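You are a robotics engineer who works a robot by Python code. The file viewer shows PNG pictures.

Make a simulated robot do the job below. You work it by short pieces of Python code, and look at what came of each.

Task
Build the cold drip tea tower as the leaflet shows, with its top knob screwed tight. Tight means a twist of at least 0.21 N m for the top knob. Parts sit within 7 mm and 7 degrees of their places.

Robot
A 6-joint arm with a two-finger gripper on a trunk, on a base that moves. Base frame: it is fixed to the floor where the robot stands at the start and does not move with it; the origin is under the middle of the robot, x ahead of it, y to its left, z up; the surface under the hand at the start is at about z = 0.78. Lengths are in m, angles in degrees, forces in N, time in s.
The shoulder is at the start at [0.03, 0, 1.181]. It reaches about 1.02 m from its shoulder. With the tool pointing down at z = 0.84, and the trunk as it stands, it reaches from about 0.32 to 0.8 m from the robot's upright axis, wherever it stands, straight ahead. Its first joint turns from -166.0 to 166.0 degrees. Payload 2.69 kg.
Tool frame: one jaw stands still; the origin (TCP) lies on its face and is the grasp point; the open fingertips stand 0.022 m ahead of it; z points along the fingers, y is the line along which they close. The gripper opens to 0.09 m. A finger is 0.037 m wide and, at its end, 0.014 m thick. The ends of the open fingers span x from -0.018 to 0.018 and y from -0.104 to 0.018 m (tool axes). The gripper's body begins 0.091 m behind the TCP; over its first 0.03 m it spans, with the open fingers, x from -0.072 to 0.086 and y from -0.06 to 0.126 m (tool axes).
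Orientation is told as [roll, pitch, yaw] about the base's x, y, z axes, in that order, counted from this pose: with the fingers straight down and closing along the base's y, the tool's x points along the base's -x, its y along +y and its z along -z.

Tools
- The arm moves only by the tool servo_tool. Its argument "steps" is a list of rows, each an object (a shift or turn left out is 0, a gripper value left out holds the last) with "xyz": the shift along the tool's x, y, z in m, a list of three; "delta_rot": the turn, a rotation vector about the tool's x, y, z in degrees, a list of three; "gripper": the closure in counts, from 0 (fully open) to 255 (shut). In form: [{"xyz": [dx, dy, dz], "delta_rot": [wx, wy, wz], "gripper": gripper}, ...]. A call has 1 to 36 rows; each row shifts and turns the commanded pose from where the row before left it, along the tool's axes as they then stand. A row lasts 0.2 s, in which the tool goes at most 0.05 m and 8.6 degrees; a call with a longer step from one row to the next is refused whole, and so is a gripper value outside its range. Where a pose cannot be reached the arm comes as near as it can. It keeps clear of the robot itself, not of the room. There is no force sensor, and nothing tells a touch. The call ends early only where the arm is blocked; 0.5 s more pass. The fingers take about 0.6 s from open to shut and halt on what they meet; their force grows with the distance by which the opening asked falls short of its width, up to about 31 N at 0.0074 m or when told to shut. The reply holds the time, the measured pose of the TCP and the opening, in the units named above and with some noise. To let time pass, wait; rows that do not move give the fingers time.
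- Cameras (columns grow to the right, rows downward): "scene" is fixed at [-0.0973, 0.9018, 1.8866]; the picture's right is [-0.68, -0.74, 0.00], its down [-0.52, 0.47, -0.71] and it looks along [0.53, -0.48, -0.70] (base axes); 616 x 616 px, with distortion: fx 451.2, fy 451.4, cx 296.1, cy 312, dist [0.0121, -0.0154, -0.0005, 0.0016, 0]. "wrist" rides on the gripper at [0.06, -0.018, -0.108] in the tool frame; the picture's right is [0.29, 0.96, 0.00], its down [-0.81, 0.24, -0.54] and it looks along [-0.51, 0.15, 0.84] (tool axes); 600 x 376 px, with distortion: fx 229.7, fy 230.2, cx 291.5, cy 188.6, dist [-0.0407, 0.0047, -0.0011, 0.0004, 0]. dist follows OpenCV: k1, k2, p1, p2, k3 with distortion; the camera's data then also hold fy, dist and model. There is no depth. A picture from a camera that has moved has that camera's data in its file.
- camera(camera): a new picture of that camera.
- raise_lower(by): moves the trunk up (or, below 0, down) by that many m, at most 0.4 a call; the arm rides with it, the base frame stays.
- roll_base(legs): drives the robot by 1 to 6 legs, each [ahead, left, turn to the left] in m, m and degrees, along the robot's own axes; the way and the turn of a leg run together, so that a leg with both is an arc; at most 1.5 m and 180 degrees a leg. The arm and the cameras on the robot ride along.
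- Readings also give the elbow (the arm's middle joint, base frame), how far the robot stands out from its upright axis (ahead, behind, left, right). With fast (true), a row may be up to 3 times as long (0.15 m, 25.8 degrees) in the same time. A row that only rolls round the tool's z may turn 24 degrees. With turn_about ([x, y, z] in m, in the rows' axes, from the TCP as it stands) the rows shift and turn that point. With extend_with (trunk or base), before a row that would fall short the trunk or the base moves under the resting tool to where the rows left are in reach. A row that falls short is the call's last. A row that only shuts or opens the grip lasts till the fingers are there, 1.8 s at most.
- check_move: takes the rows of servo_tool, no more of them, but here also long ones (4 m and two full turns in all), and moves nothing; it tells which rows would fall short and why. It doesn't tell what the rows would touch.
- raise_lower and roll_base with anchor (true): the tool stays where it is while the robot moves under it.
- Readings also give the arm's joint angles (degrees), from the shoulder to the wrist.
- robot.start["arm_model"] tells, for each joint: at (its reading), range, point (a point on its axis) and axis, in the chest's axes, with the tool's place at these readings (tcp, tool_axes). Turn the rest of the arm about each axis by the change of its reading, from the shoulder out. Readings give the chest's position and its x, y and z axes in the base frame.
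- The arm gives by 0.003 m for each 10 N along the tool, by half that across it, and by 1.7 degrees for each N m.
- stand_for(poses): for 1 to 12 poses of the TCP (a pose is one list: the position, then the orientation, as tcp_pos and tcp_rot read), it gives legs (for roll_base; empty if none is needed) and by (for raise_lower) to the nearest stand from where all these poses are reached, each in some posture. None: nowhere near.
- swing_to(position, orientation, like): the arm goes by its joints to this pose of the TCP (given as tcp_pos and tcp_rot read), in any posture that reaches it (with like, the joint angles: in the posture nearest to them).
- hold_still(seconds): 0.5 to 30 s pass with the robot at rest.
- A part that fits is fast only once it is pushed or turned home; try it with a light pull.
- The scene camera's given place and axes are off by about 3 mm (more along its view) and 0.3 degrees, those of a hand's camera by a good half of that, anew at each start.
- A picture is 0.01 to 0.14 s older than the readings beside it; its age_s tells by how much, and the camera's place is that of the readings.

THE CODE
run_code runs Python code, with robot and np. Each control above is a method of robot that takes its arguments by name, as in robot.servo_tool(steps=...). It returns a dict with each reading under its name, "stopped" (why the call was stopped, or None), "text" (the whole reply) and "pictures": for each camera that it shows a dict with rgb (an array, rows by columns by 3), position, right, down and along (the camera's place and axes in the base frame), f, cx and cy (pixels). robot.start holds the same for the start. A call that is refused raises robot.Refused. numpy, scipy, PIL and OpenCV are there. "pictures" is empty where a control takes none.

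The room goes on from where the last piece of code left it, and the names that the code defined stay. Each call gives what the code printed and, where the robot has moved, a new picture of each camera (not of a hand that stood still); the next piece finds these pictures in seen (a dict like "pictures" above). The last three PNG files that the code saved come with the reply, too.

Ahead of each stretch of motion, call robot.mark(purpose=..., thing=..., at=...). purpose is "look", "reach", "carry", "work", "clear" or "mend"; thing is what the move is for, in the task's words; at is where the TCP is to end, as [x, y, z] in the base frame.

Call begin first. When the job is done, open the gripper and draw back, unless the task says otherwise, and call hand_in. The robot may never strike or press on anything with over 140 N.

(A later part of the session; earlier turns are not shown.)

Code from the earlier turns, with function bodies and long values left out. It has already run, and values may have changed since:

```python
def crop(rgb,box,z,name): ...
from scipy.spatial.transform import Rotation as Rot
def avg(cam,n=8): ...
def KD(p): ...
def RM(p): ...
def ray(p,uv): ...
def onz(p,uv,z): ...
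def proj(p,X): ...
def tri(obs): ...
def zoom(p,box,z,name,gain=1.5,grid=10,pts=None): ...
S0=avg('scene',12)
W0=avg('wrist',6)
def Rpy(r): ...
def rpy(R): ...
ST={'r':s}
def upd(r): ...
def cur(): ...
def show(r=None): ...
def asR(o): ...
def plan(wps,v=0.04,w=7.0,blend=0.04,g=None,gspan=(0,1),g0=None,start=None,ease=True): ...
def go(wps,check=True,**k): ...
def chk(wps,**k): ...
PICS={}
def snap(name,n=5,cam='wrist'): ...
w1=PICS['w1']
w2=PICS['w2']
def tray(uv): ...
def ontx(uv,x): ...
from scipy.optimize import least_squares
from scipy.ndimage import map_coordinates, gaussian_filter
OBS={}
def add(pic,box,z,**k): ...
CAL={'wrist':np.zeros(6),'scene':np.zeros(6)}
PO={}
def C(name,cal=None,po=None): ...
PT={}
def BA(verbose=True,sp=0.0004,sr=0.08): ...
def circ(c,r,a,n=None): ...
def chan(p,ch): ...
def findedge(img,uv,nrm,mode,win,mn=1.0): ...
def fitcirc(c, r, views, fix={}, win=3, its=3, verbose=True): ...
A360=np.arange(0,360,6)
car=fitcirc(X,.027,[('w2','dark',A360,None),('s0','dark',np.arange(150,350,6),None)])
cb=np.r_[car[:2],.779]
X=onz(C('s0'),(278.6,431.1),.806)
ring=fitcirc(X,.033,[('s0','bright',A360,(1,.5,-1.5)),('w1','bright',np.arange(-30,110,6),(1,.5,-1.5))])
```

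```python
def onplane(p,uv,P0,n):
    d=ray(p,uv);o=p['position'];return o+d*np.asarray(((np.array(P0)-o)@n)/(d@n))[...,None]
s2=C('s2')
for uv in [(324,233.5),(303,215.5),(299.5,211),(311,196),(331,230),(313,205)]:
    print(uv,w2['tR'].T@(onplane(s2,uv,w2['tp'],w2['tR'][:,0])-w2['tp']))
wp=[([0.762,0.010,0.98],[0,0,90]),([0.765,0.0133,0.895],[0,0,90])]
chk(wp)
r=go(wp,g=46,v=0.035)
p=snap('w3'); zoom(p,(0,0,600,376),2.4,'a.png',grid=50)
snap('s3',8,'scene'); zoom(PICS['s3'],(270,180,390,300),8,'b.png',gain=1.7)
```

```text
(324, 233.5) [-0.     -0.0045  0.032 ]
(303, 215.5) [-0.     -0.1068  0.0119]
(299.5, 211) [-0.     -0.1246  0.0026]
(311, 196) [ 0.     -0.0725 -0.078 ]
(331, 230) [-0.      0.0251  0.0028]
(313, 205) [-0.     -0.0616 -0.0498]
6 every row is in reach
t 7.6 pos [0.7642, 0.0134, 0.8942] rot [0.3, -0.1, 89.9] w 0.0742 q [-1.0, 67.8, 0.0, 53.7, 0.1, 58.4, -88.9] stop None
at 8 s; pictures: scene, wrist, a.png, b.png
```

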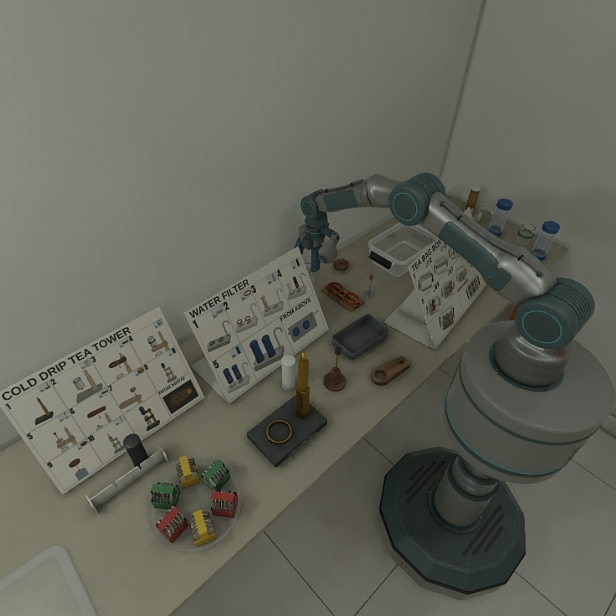

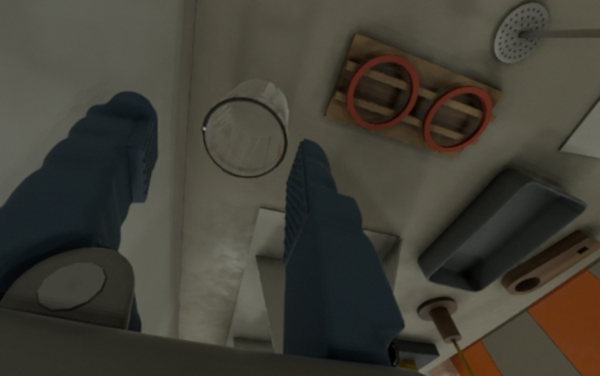

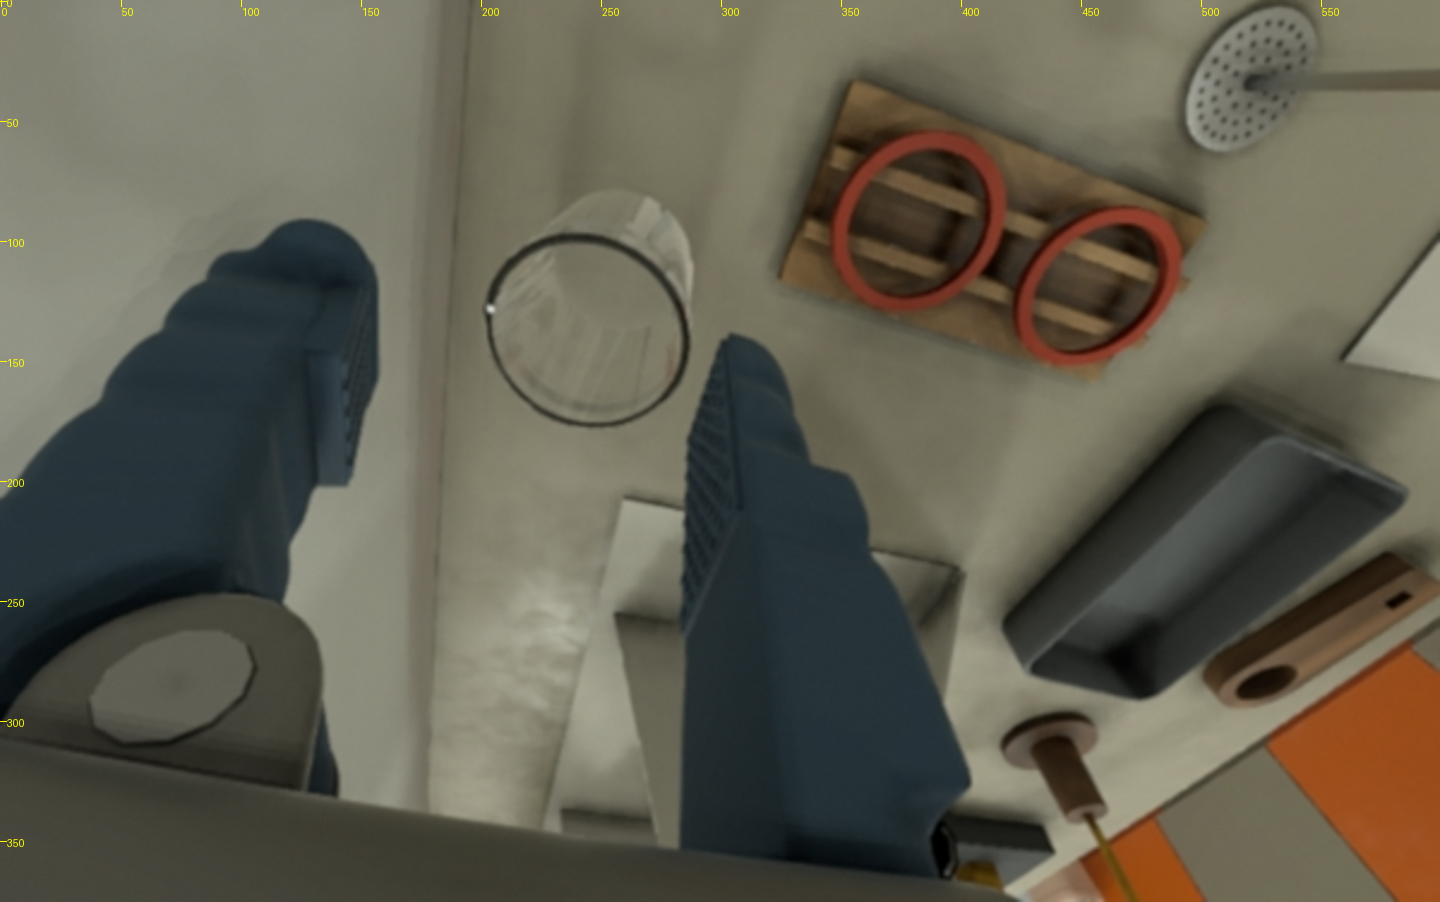

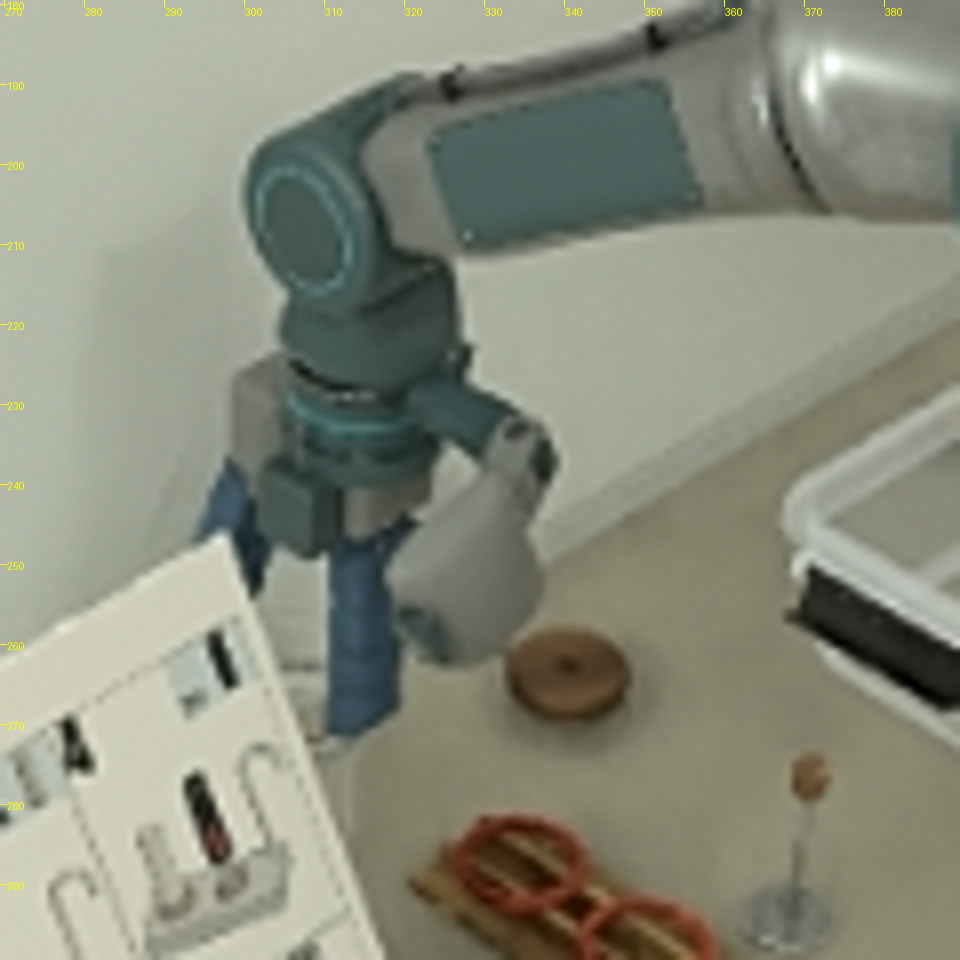

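```python
w3=PICS['w3']
add('w3',(0,0),2.4,disc=(1250,80),ring1=(917,221),ring2=(1098,287),pB=(1206,219),pD=(779,276),sq1=(1399,600),hole1=(1266,682),hold=(1087,815))
BA(verbose=['disc','sq1','hold','pD','pB'])
car=fitcirc(car[:3],car[3],[('w2','dark',A360,None),('w3','dark',A360,None)])
fitcirc(car[:3],car[3],[('w3','dark',A360,None)],fix={'z':car[2]})
def T2B(p,X): return p['tp']+np.array(X)@p['tR'].T
def B2T(p,X): return (np.array(X)-p['tp'])@p['tR']
def ontool(name,uv,ax,val):
    p=C(name); n=p['tR'][:,ax]; return B2T(p,onplane(p,uv,p['tp']+n*val,n))
c3=C('w3')
pts=[T2B(c3,[x,0,z]) for x in(-.018,.018) for z in np.arange(-.06,.023,.01)]+[T2B(c3,[x,0,.022]) for x in(-.018,0,.018)]+[c3['tp']]
zoom(w3,(90,70,370,290),5,'a.png',gain=2.6,pts=proj(c3,np.array(pts)))
print('wall',onz(c3,[(194,10),(190,100),(183,200),(178,300)],.779))
```

```text
wrist [-0.1 -1.2 -1.3] [ 0.39 -0.05  0.15] sd [1.3 1.6 1.8] [0.14 0.13 0.14]
scene [ 0.9  3.1 -0.3] [ 0.3  -0.44  0.09] sd [3.4 3.7 3.5] [0.15 0.13 0.19]
disc [ 0.6032 -0.1121  0.7818] {'w2': [-0.0, -0.0], 'w1': [-0.2, -0.2], 's0': [0.1, -0.3], 'w3': [-0.0, 0.1]}
pB [ 0.5858 -0.0707  0.7828] {'w2': [0.2, 0.8], 'w1': [-0.1, -0.2], 's0': [-0.2, -0.3], 'w3': [-0.1, -0.3]}
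pD [ 0.7349 -0.0009  0.7827] {'w2': [-0.3, -0.1], 's0': [0.1, 0.1], 'w3': [0.2, 0.1]}
sq1 [0.3229 0.0607 0.796 ] {'w2': [0.1, 0.2], 's0': [0.1, -0.1], 'w0': [-0.2, -0.1], 'w3': [-0.1, 0.0]}
hold [0.4188 0.2571 0.8357] {'w2': [-0.0, -0.1], 'w1': [-0.0, 0.4], 's0': [-0.2, 0.3], 'w0': [-0.2, -0.3], 'w3': [0.3, 0.1]}
w0 [0.  0.2 0.3] [ 0.03 -0.05 -0.01]
w1 [-0.  -0.2 -0.2] [ 0.01 -0.    0.05]
w2 [ 0.1 -0.1 -0. ] [-0.02 -0.   -0.03]
w3 [-0.1  0.1 -0.1] [ 0.02 -0.02  0.02]
circle [0.7951 0.0126 0.8618 0.0264] rms 0.26 n [60, 60]
circle [0.7952 0.0126 0.8618 0.0264] rms 0.26 n [60]
wall [[ 0.8614 -0.0475  0.779 ]
 [ 0.8593  0.0229  0.779 ]
 [ 0.8606  0.1432  0.779 ]
 [ 0.8623  0.3665  0.779 ]]
at 8 s; pictures: a.png
```

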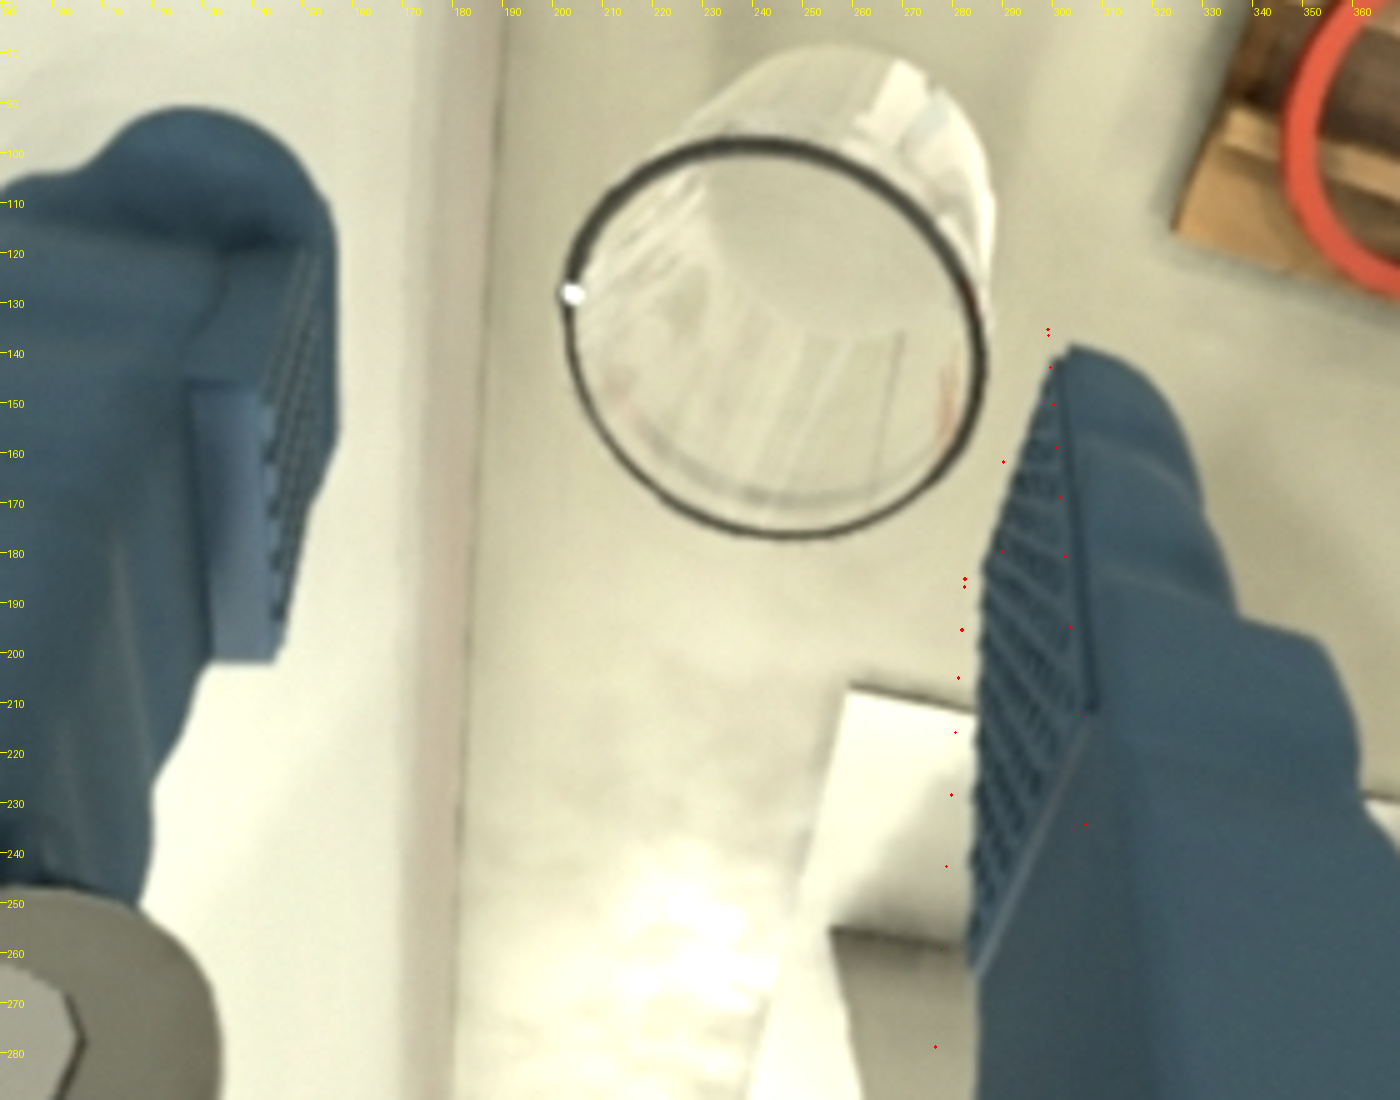

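```python
def pair(name,a,b):
    p=C(name)
    f=lambda x: np.r_[proj(p,T2B(p,[x[0],x[1],x[2]]))-a,proj(p,T2B(p,[-x[0],x[1],x[2]]))-b]
    R=least_squares(f,[.016,0,0],x_scale=1e-3); return R.x,np.round(R.fun,1)
print('fixed tip',pair('w3',(299.5,141),(286,184)))
print('fixed back',pair('w3',(306,212),(283.5,265)))
print('mov tip',pair('w3',(152,116),(157.3,157)))
print('mov back',pair('w3',(142.5,147),(144.5,202)))
zoom(w2,(50,70,150,230),6,'a.png',gain=3)
```

```text
fixed tip (array([0.0154, 0.0014, 0.0204]), array([ 0.4,  0.2, -0.5, -0.2]))
fixed back (array([ 0.0147,  0.0018, -0.0451]), array([ 0.1,  0.1, -0.2, -0.1]))
mov tip (array([ 0.0118, -0.0751,  0.007 ]), array([ 2.2, -0. , -2.4,  0. ]))
mov back (array([ 0.0134, -0.0623, -0.0281]), array([-0.5,  0. ,  0.6, -0. ]))
at 8 s; pictures: a.png
```

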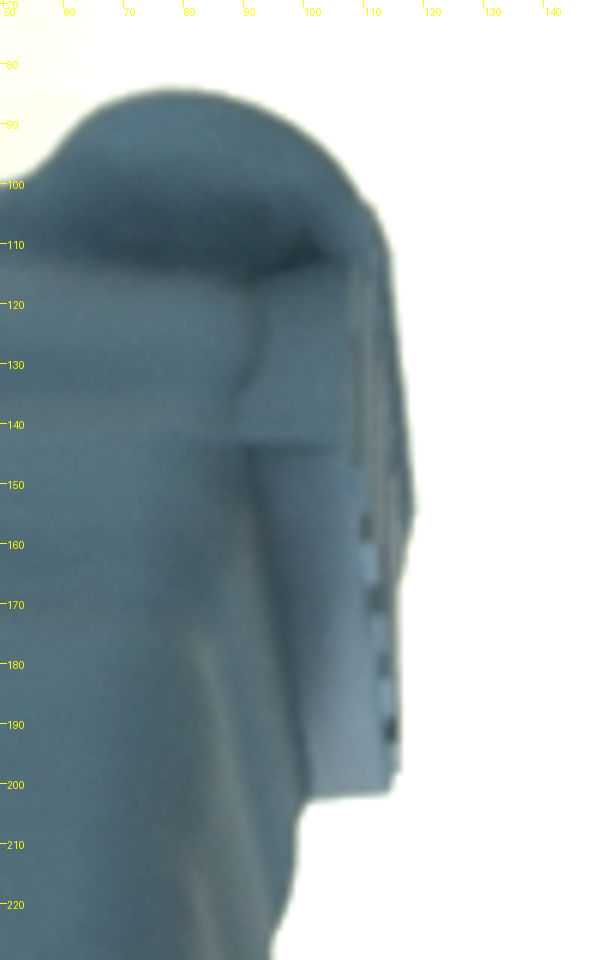

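```python
def cnt(w): return int(np.clip(round(255*(1-w/0.09)),0,255))
def grip(w,n=1):
    r=upd(robot.servo_tool(steps=[{'gripper':cnt(w)}]*n)); show(r); return r
go([([0.7665,0.0126,0.852],[0,0,90])],v=0.02)
grip(0.045)
p=snap('w4'); zoom(p,(120,60,360,280),5,'a.png',gain=2.2)
```

```text
t 9.0 pos [0.7668, 0.0115, 0.851] rot [-0.3, 0.2, 89.9] w 0.0742 q [-1.0, 71.9, 0.0, 51.9, -0.3, 55.8, -88.7] stop None
t 9.5 pos [0.7671, 0.0131, 0.853] rot [-0.2, 0.2, 90.4] w 0.0561 q [-1.0, 71.9, 0.0, 51.9, -0.3, 55.9, -89.2] stop None
at 10 s; pictures: scene, wrist, a.png
```

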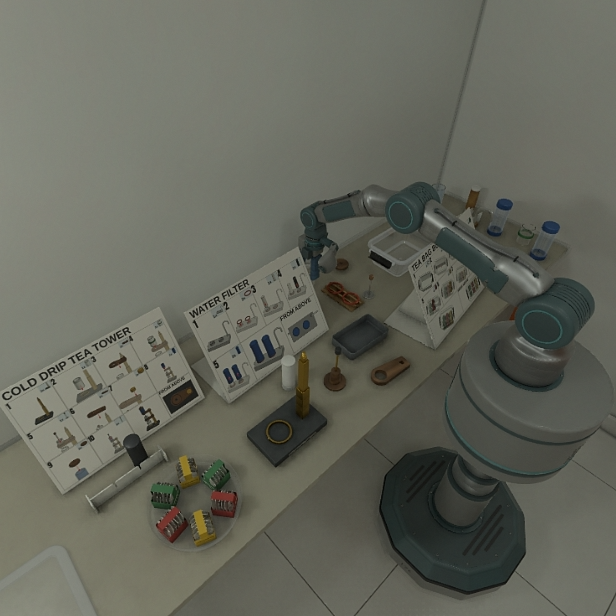

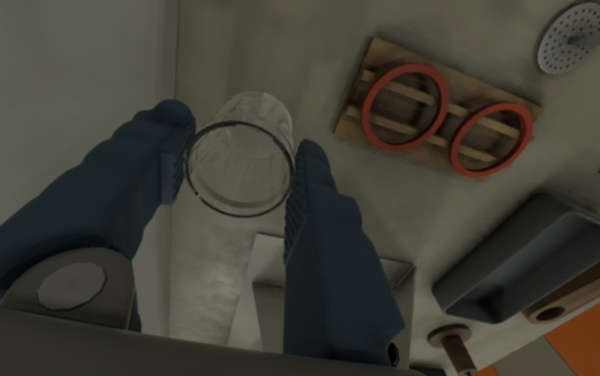

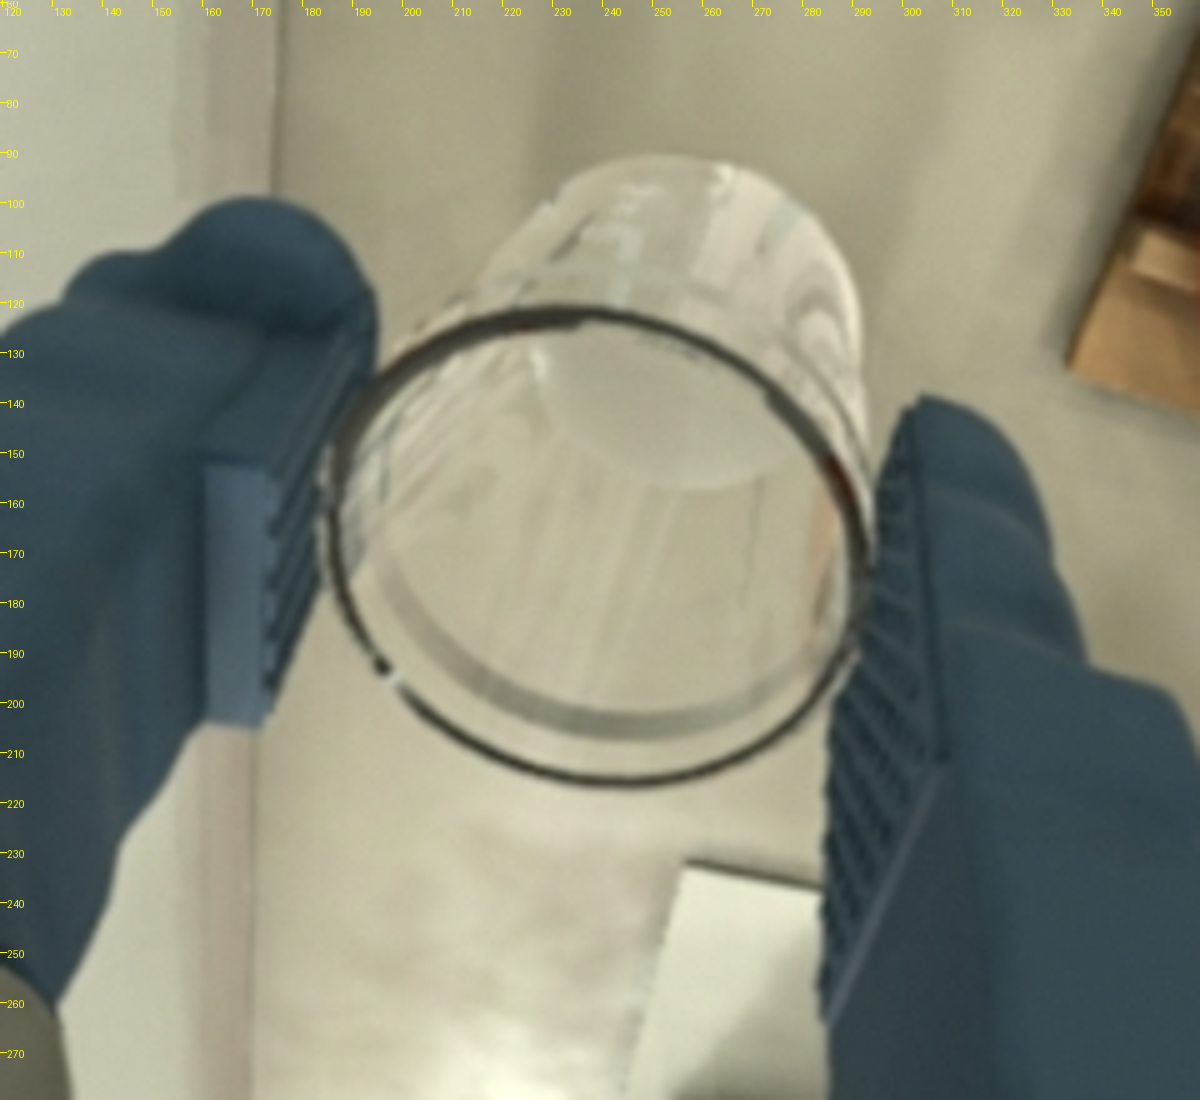

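```python
for n in ['w0','w1','w2','w3','w4']:
    p=PICS[n]; print(n,B2T(p,p['position']),(RM(p)@p['tR']).round(4).tolist())
for i in range(3):
    q=robot.camera(camera='wrist'); print(q['pictures']['wrist']['position'],q['pictures']['wrist']['along'],q['text'])
c4=C('w4')
x=fitcirc(car[:3],car[3],[('w4','dark',A360,None)],fix={'r':.0264},win=5); print(B2T(c4,x[:3]))
```

```text
w0 [ 0.0602 -0.0177 -0.1086] [[0.2888, 0.9574, 0.0023], [-0.808, 0.2449, -0.5358], [-0.5135, 0.1528, 0.8443]]
w1 [ 0.0602 -0.0182 -0.1097] [[0.2869, 0.9579, 0.0005], [-0.81, 0.2429, -0.5338], [-0.5115, 0.1528, 0.8456]]
w2 [ 0.0596 -0.0168 -0.1085] [[0.2871, 0.9579, -0.0035], [-0.8097, 0.2407, -0.5354], [-0.5121, 0.1564, 0.8446]]
w3 [ 0.0599 -0.0172 -0.1079] [[0.2874, 0.9578, 0.0], [-0.8092, 0.2428, -0.5349], [-0.5125, 0.1537, 0.8449]]
w4 [ 0.0605 -0.0159 -0.1101] [[0.2887, 0.9574, -0.0008], [-0.8091, 0.2435, -0.535], [-0.512, 0.1552, 0.8449]]
[ 0.783  -0.0469  0.9634] [-0.1558  0.508  -0.8472] taken
[ 0.783  -0.0469  0.9634] [-0.1558  0.508  -0.8472] taken
[ 0.783  -0.0469  0.9634] [-0.1558  0.508  -0.8472] taken
circle [0.7923 0.0126 0.8634 0.0264] rms 0.75 n [59]
[ 0.0007 -0.0252 -0.0103]
at 10 s; pictures: none, as the robot has not moved
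```

```python
OFF=np.array([.06,-.018,-.108]); _r=np.array([.018,.06,0]);_r/=np.linalg.norm(_r); _a=np.array([-.5123,.1537,.8449]);_a-=_r*(_a@_r);_a/=np.linalg.norm(_a)
MC=np.array([_r,np.cross(_a,_r),_a])
def toolof(p):
    R=Rot.from_matrix(RM(p).T@MC).as_matrix(); return np.array(p['position'])-R@OFF,R
def cur():
    return toolof(robot.camera(camera='wrist')['pictures']['wrist'])
for n,p in PICS.items():
    if p['cam']=='wrist':
        a,b=toolof(p); print(n,a-p['tp'],rpy(b)); p['tp'],p['tR']=a,b
def show(r=None):
    r=r or ST['r']; p,R=cur()
    print('t',r['t'],'pos',p,'rot',rpy(R).round(2),'| read',r['tcp_pos'],r['tcp_rot'],'w',r['grip_width'],'q',r['joint angles'],'stop',r['stopped'])
wp=[([0.765,0.01,0.93],[0,0,90]),([0.70,0.02,1.08],[0,0,88]),([0.56,0.22,1.17],[0,0,70]),([0.45,0.43,1.18],[0,0,55])]
chk(wp)
robot.mark(purpose='carry',thing='carafe',at=[0.372,0.522,0.876])
go(wp)
p=snap('w5'); zoom(p,(0,0,600,376),2.4,'a.png',grid=50)
snap('s5',8,'scene')
```

```text
w0 [0.     0.0002 0.0007] [-0.0074  0.0027 -0.0168]
w1 [-0.0001 -0.0004  0.0016] [-0.0466  0.3601 24.9733]
w2 [-0.0016  0.0003  0.0005] [-0.2015 -0.1751 89.9819]
w3 [-0.0008  0.0001 -0.0001] [ 0.2991 -0.1058 89.9008]
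w4 [-0.0023 -0.0005  0.0021] [-0.1501  0.2077 90.4816]
21 every row is in reach
t 14.3 pos [0.4539 0.4308 1.1764] rot [-0.06 -0.07 54.68] | read [0.4535, 0.432, 1.1753] [0.1, 0.1, 54.6] w 0.0447 q [-45.6, 30.0, 0.0, 81.0, -0.1, 68.9, -9.1] stop None
at 14 s; pictures: scene, wrist, a.png
```

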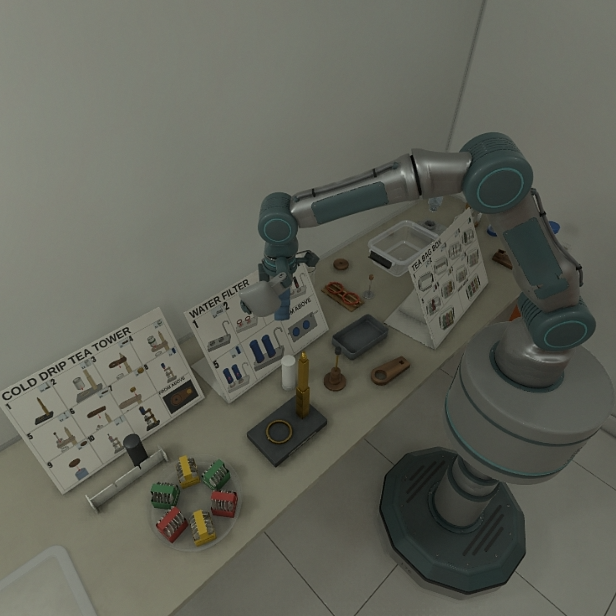

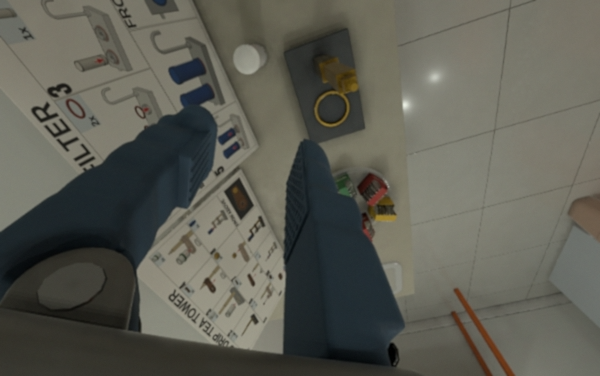

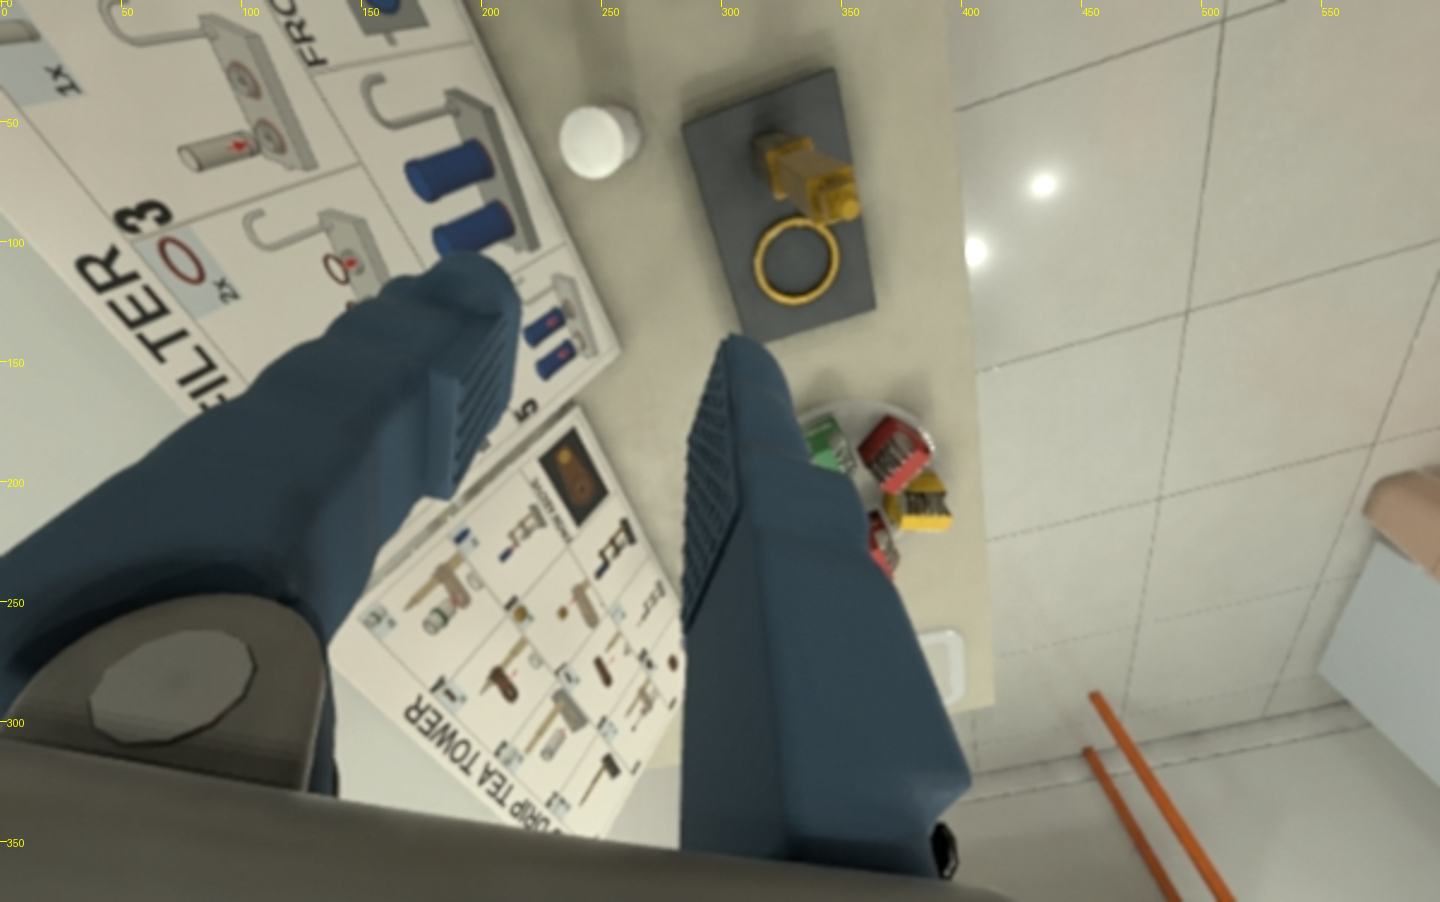

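```python
zoom(PICS['s5'],(260,220,420,340),8,'a.png',gain=1.8)
d=np.abs(PICS['s5']['rgb']-S0['rgb']).mean(2)
zoom(np.dstack([d*8]*3),(200,180,480,460),4,'b.png',gain=1)
```

```text
at 14 s; pictures: a.png, b.png
```

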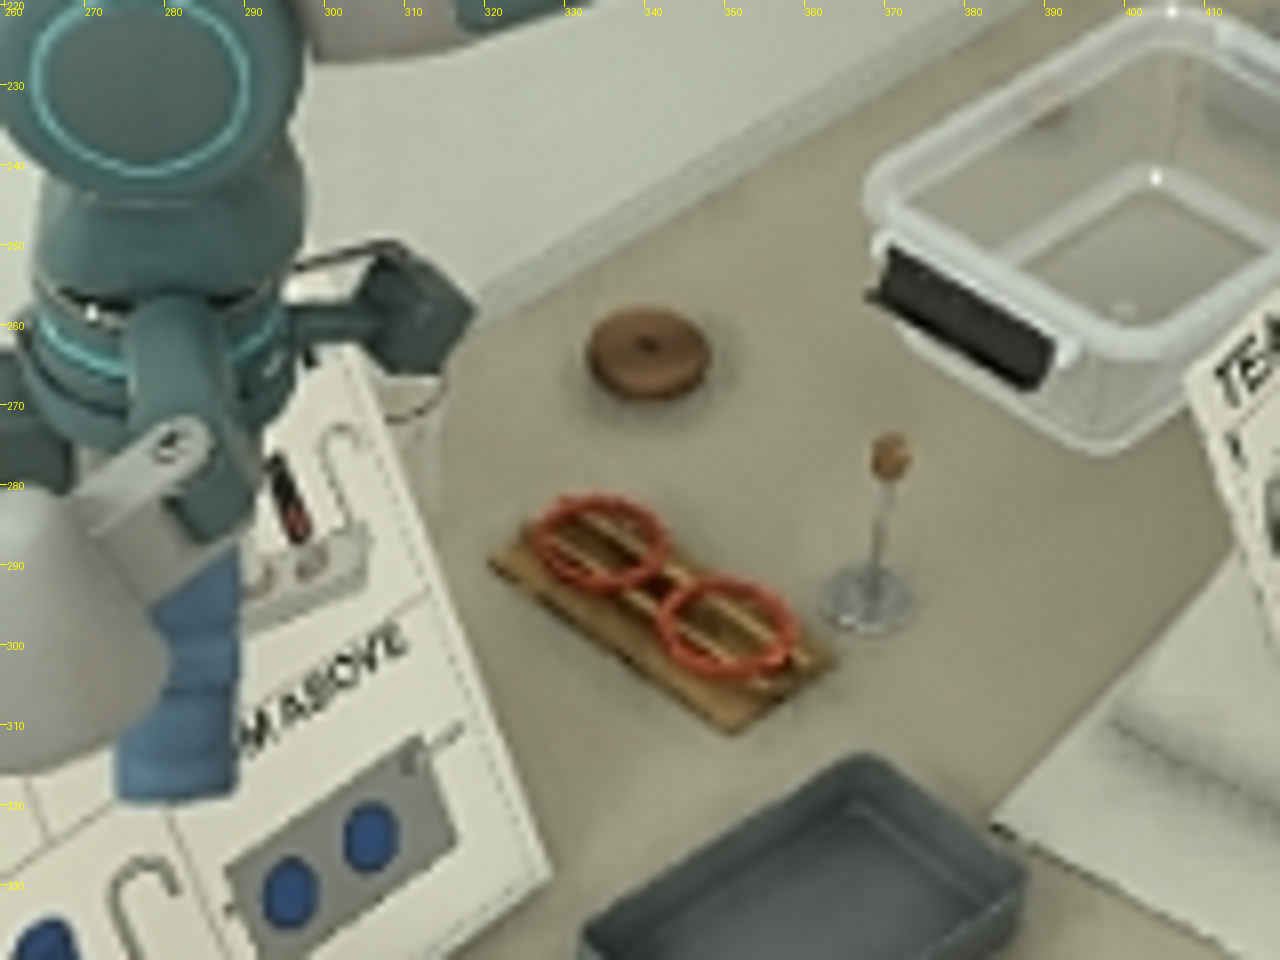

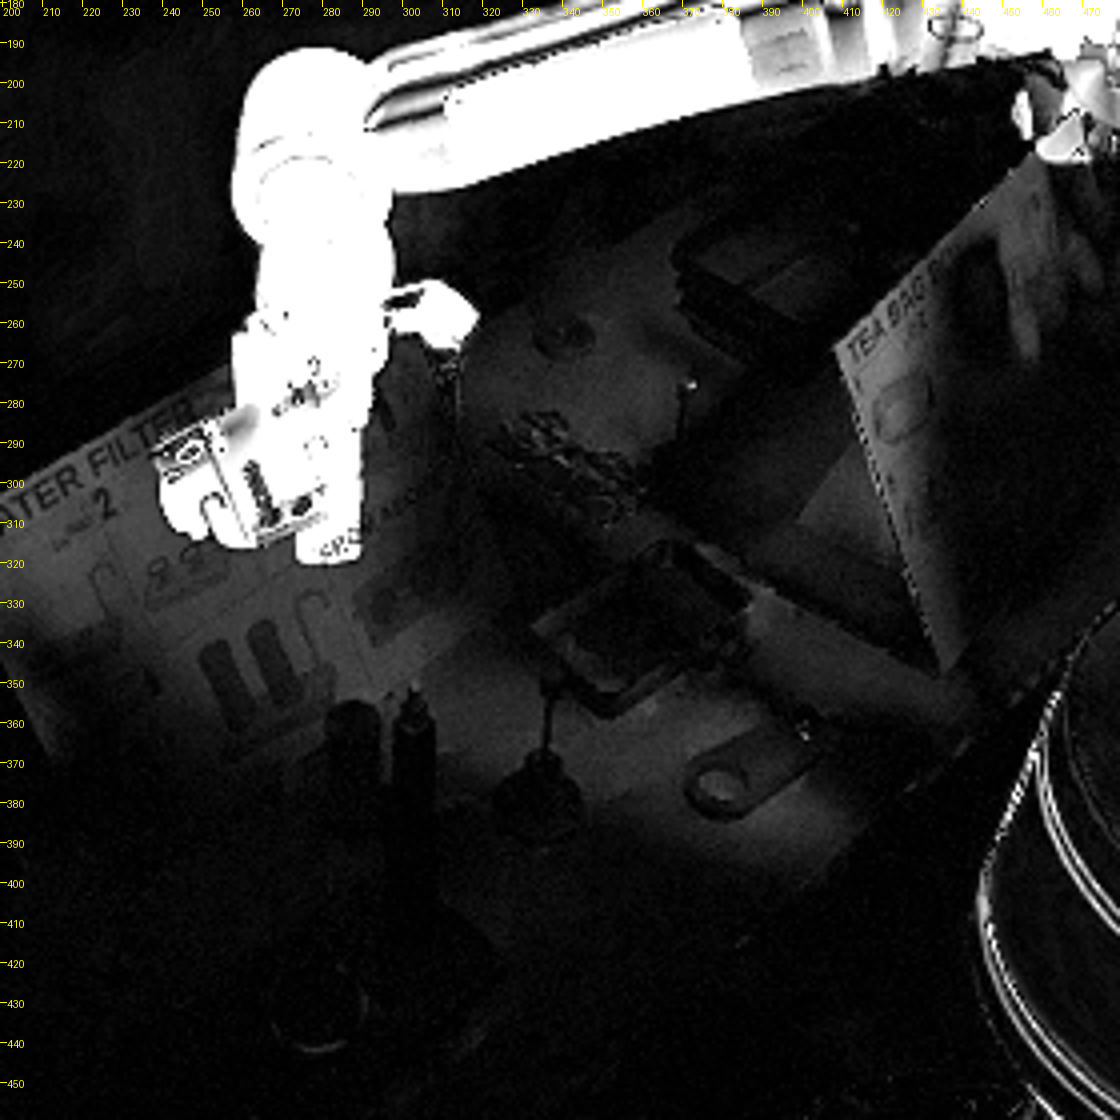

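```python
zoom(PICS['w4'],(130,90,230,230),7,'a.png',gain=3.2,grid=5)
zoom(PICS['w5'],(130,90,230,250),7,'b.png',gain=2.6,grid=5)
zoom(PICS['w3'],(95,85,195,225),7,'c.png',gain=3.2,grid=5)
```

```text
at 14 s; pictures: a.png, b.png, c.png
```

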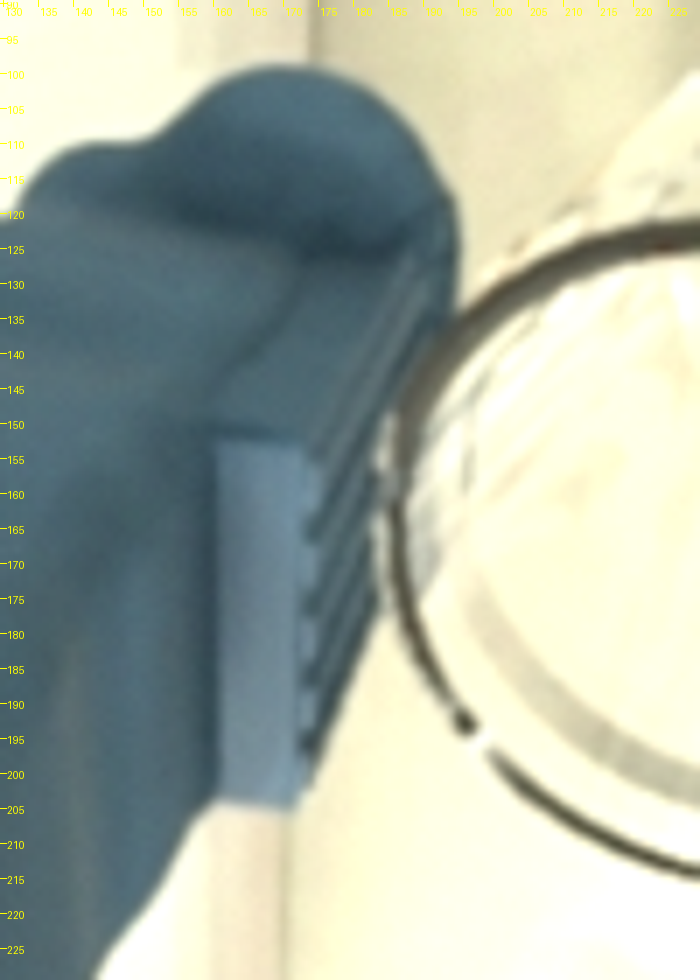

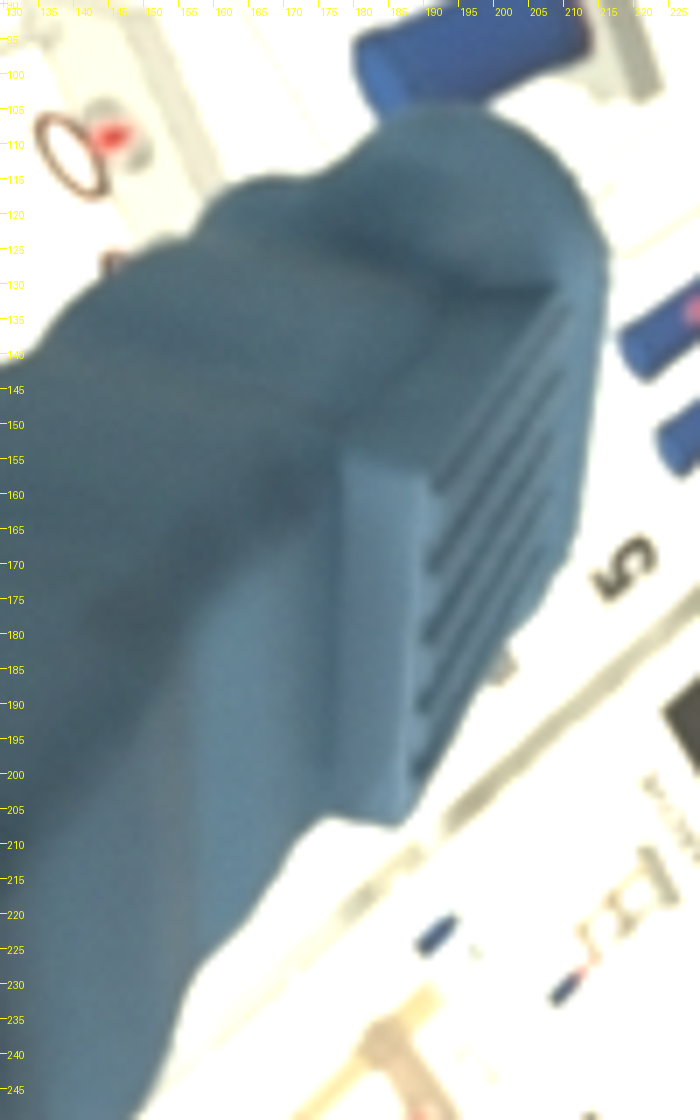

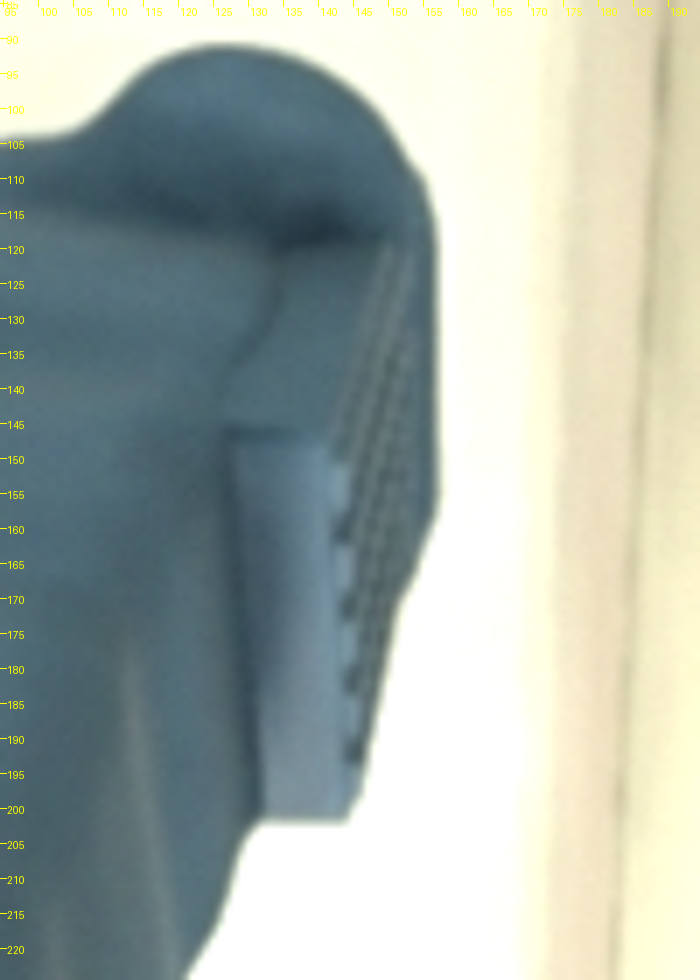

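```python
J={'A':[(107,144),(141,147),(172.7,153),(190,156.5)],'B':[(113.5,201.5),(144,202),(171.5,205),(186.5,207.5)],
'A0':[(90,143),(127,145.5),(160,151.5),(178,154)],'B0':[(101,202.5),(132,202),(160,203.5),(176.5,206)],
'Cn':[(107.5,112.5),(149.5,118.5),(188.5,124.5),(208.5,130.5)],'Tn':[(112,104),(155,110),(194,117),(216,124)],'Tf':[(118,156),(157.3,157),None,(212,166)]}
cc=C('w3',po={})
def jaw(x):
    h=x[:2]; th=np.r_[x[2:5],0]
    P={'A':x[5:8],'B':x[5:8]*[-1,1,1],'A0':np.r_[x[5],x[8:10]],'B0':np.r_[-x[5],x[8:10]],'Cn':np.r_[x[5],x[10:12]],'Tn':x[12:15],'Tf':x[12:15]*[-1,1,1]}
    return {k:[np.r_[0,h]+Rot.from_rotvec([t,0,0]).apply(v-np.r_[0,h]) for t in th] for k,v in P.items()}
def f(x):
    Q=jaw(x); return np.concatenate([proj(cc,T2B(cc,Q[k][i]))-J[k][i] for k in J for i in range(4) if J[k][i]])
R=least_squares(f,[-.035,-.09,.4,.27,.1,.013,-.04,-.02,-.048,-.02,-.045,.005,.015,-.046,.02],x_scale=1e-3)
print(R.x,np.degrees(R.x[2:5]),R.fun.std())
Q=jaw(R.x); JX=R.x
for i,w in enumerate([.0899,.0742,.0561,.0447]):
    d=Q['Cn'][i]-Q['A'][i]; print(w,{k:Q[k][i][1:].round(4).tolist() for k in('A0','A','Cn','Tn')},'slope',np.degrees(np.arctan2(-d[1],d[2])))
```

```text
[-0.0473 -0.084   0.4951  0.3076  0.1161  0.0133 -0.046  -0.0257 -0.0505 -0.026  -0.0479  0.0047  0.0139 -0.0469  0.0152] [28.3649 17.625   6.6523] 0.5202433762559736
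0.0899 {'A0': [-0.0777, -0.0345], 'A': [-0.0739, -0.0321], 'Cn': [-0.09, -0.0063], 'Tn': [-0.0941, 0.0034]} slope 31.95945526212477
0.0742 {'A0': [-0.068, -0.0297], 'A': [-0.0637, -0.028], 'Cn': [-0.0747, 0.0003], 'Tn': [-0.077, 0.0106]} slope 21.21954959283059
0.0561 {'A0': [-0.0573, -0.0268], 'A': [-0.0528, -0.0259], 'Cn': [-0.0582, 0.004], 'Tn': [-0.0584, 0.0146]} slope 10.246882102883017
0.0447 {'A0': [-0.0505, -0.026], 'A': [-0.046, -0.0257], 'Cn': [-0.0479, 0.0047], 'Tn': [-0.0469, 0.0152]} slope 3.5945498958417077
at 14 s; pictures: none, as the robot has not moved
```

```python
w4=PICS['w4'];w5=PICS['w5']
zoom(w4,(320,0,600,200),5,'b.png',gain=1.8)
BA(verbose=False)
c4=C('w4')
x=fitcirc([.7923,.0126,.862],.0264,[('w4','dark',A360,None)],fix={'r':.0264},win=3); print(B2T(c4,x[:3]))
pts=np.r_[proj(c4,circ(x[:3],.0264,A360)),proj(c4,circ(x[:3],.0285,A360)),proj(c4,circ(np.r_[x[:2],.779],.0275,A360))]
zoom(w4,(170,80,310,225),8,'a.png',gain=2.2,pts=pts)
zoom(w5,(270,15,380,150),9,'c.png',gain=1.8)
```

```text
wrist [-0.1 -1.2 -1.3] [ 0.39 -0.05  0.15] sd [1.3 1.6 1.8] [0.14 0.13 0.14]
scene [ 0.9  3.1 -0.3] [ 0.3  -0.44  0.09] sd [3.4 3.7 3.5] [0.15 0.13 0.19]
circle [0.7924 0.0125 0.8636 0.0264] rms 0.49 n [54]
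[ 0.0003 -0.0276 -0.0083]
at 14 s; pictures: b.png, a.png, c.png
```

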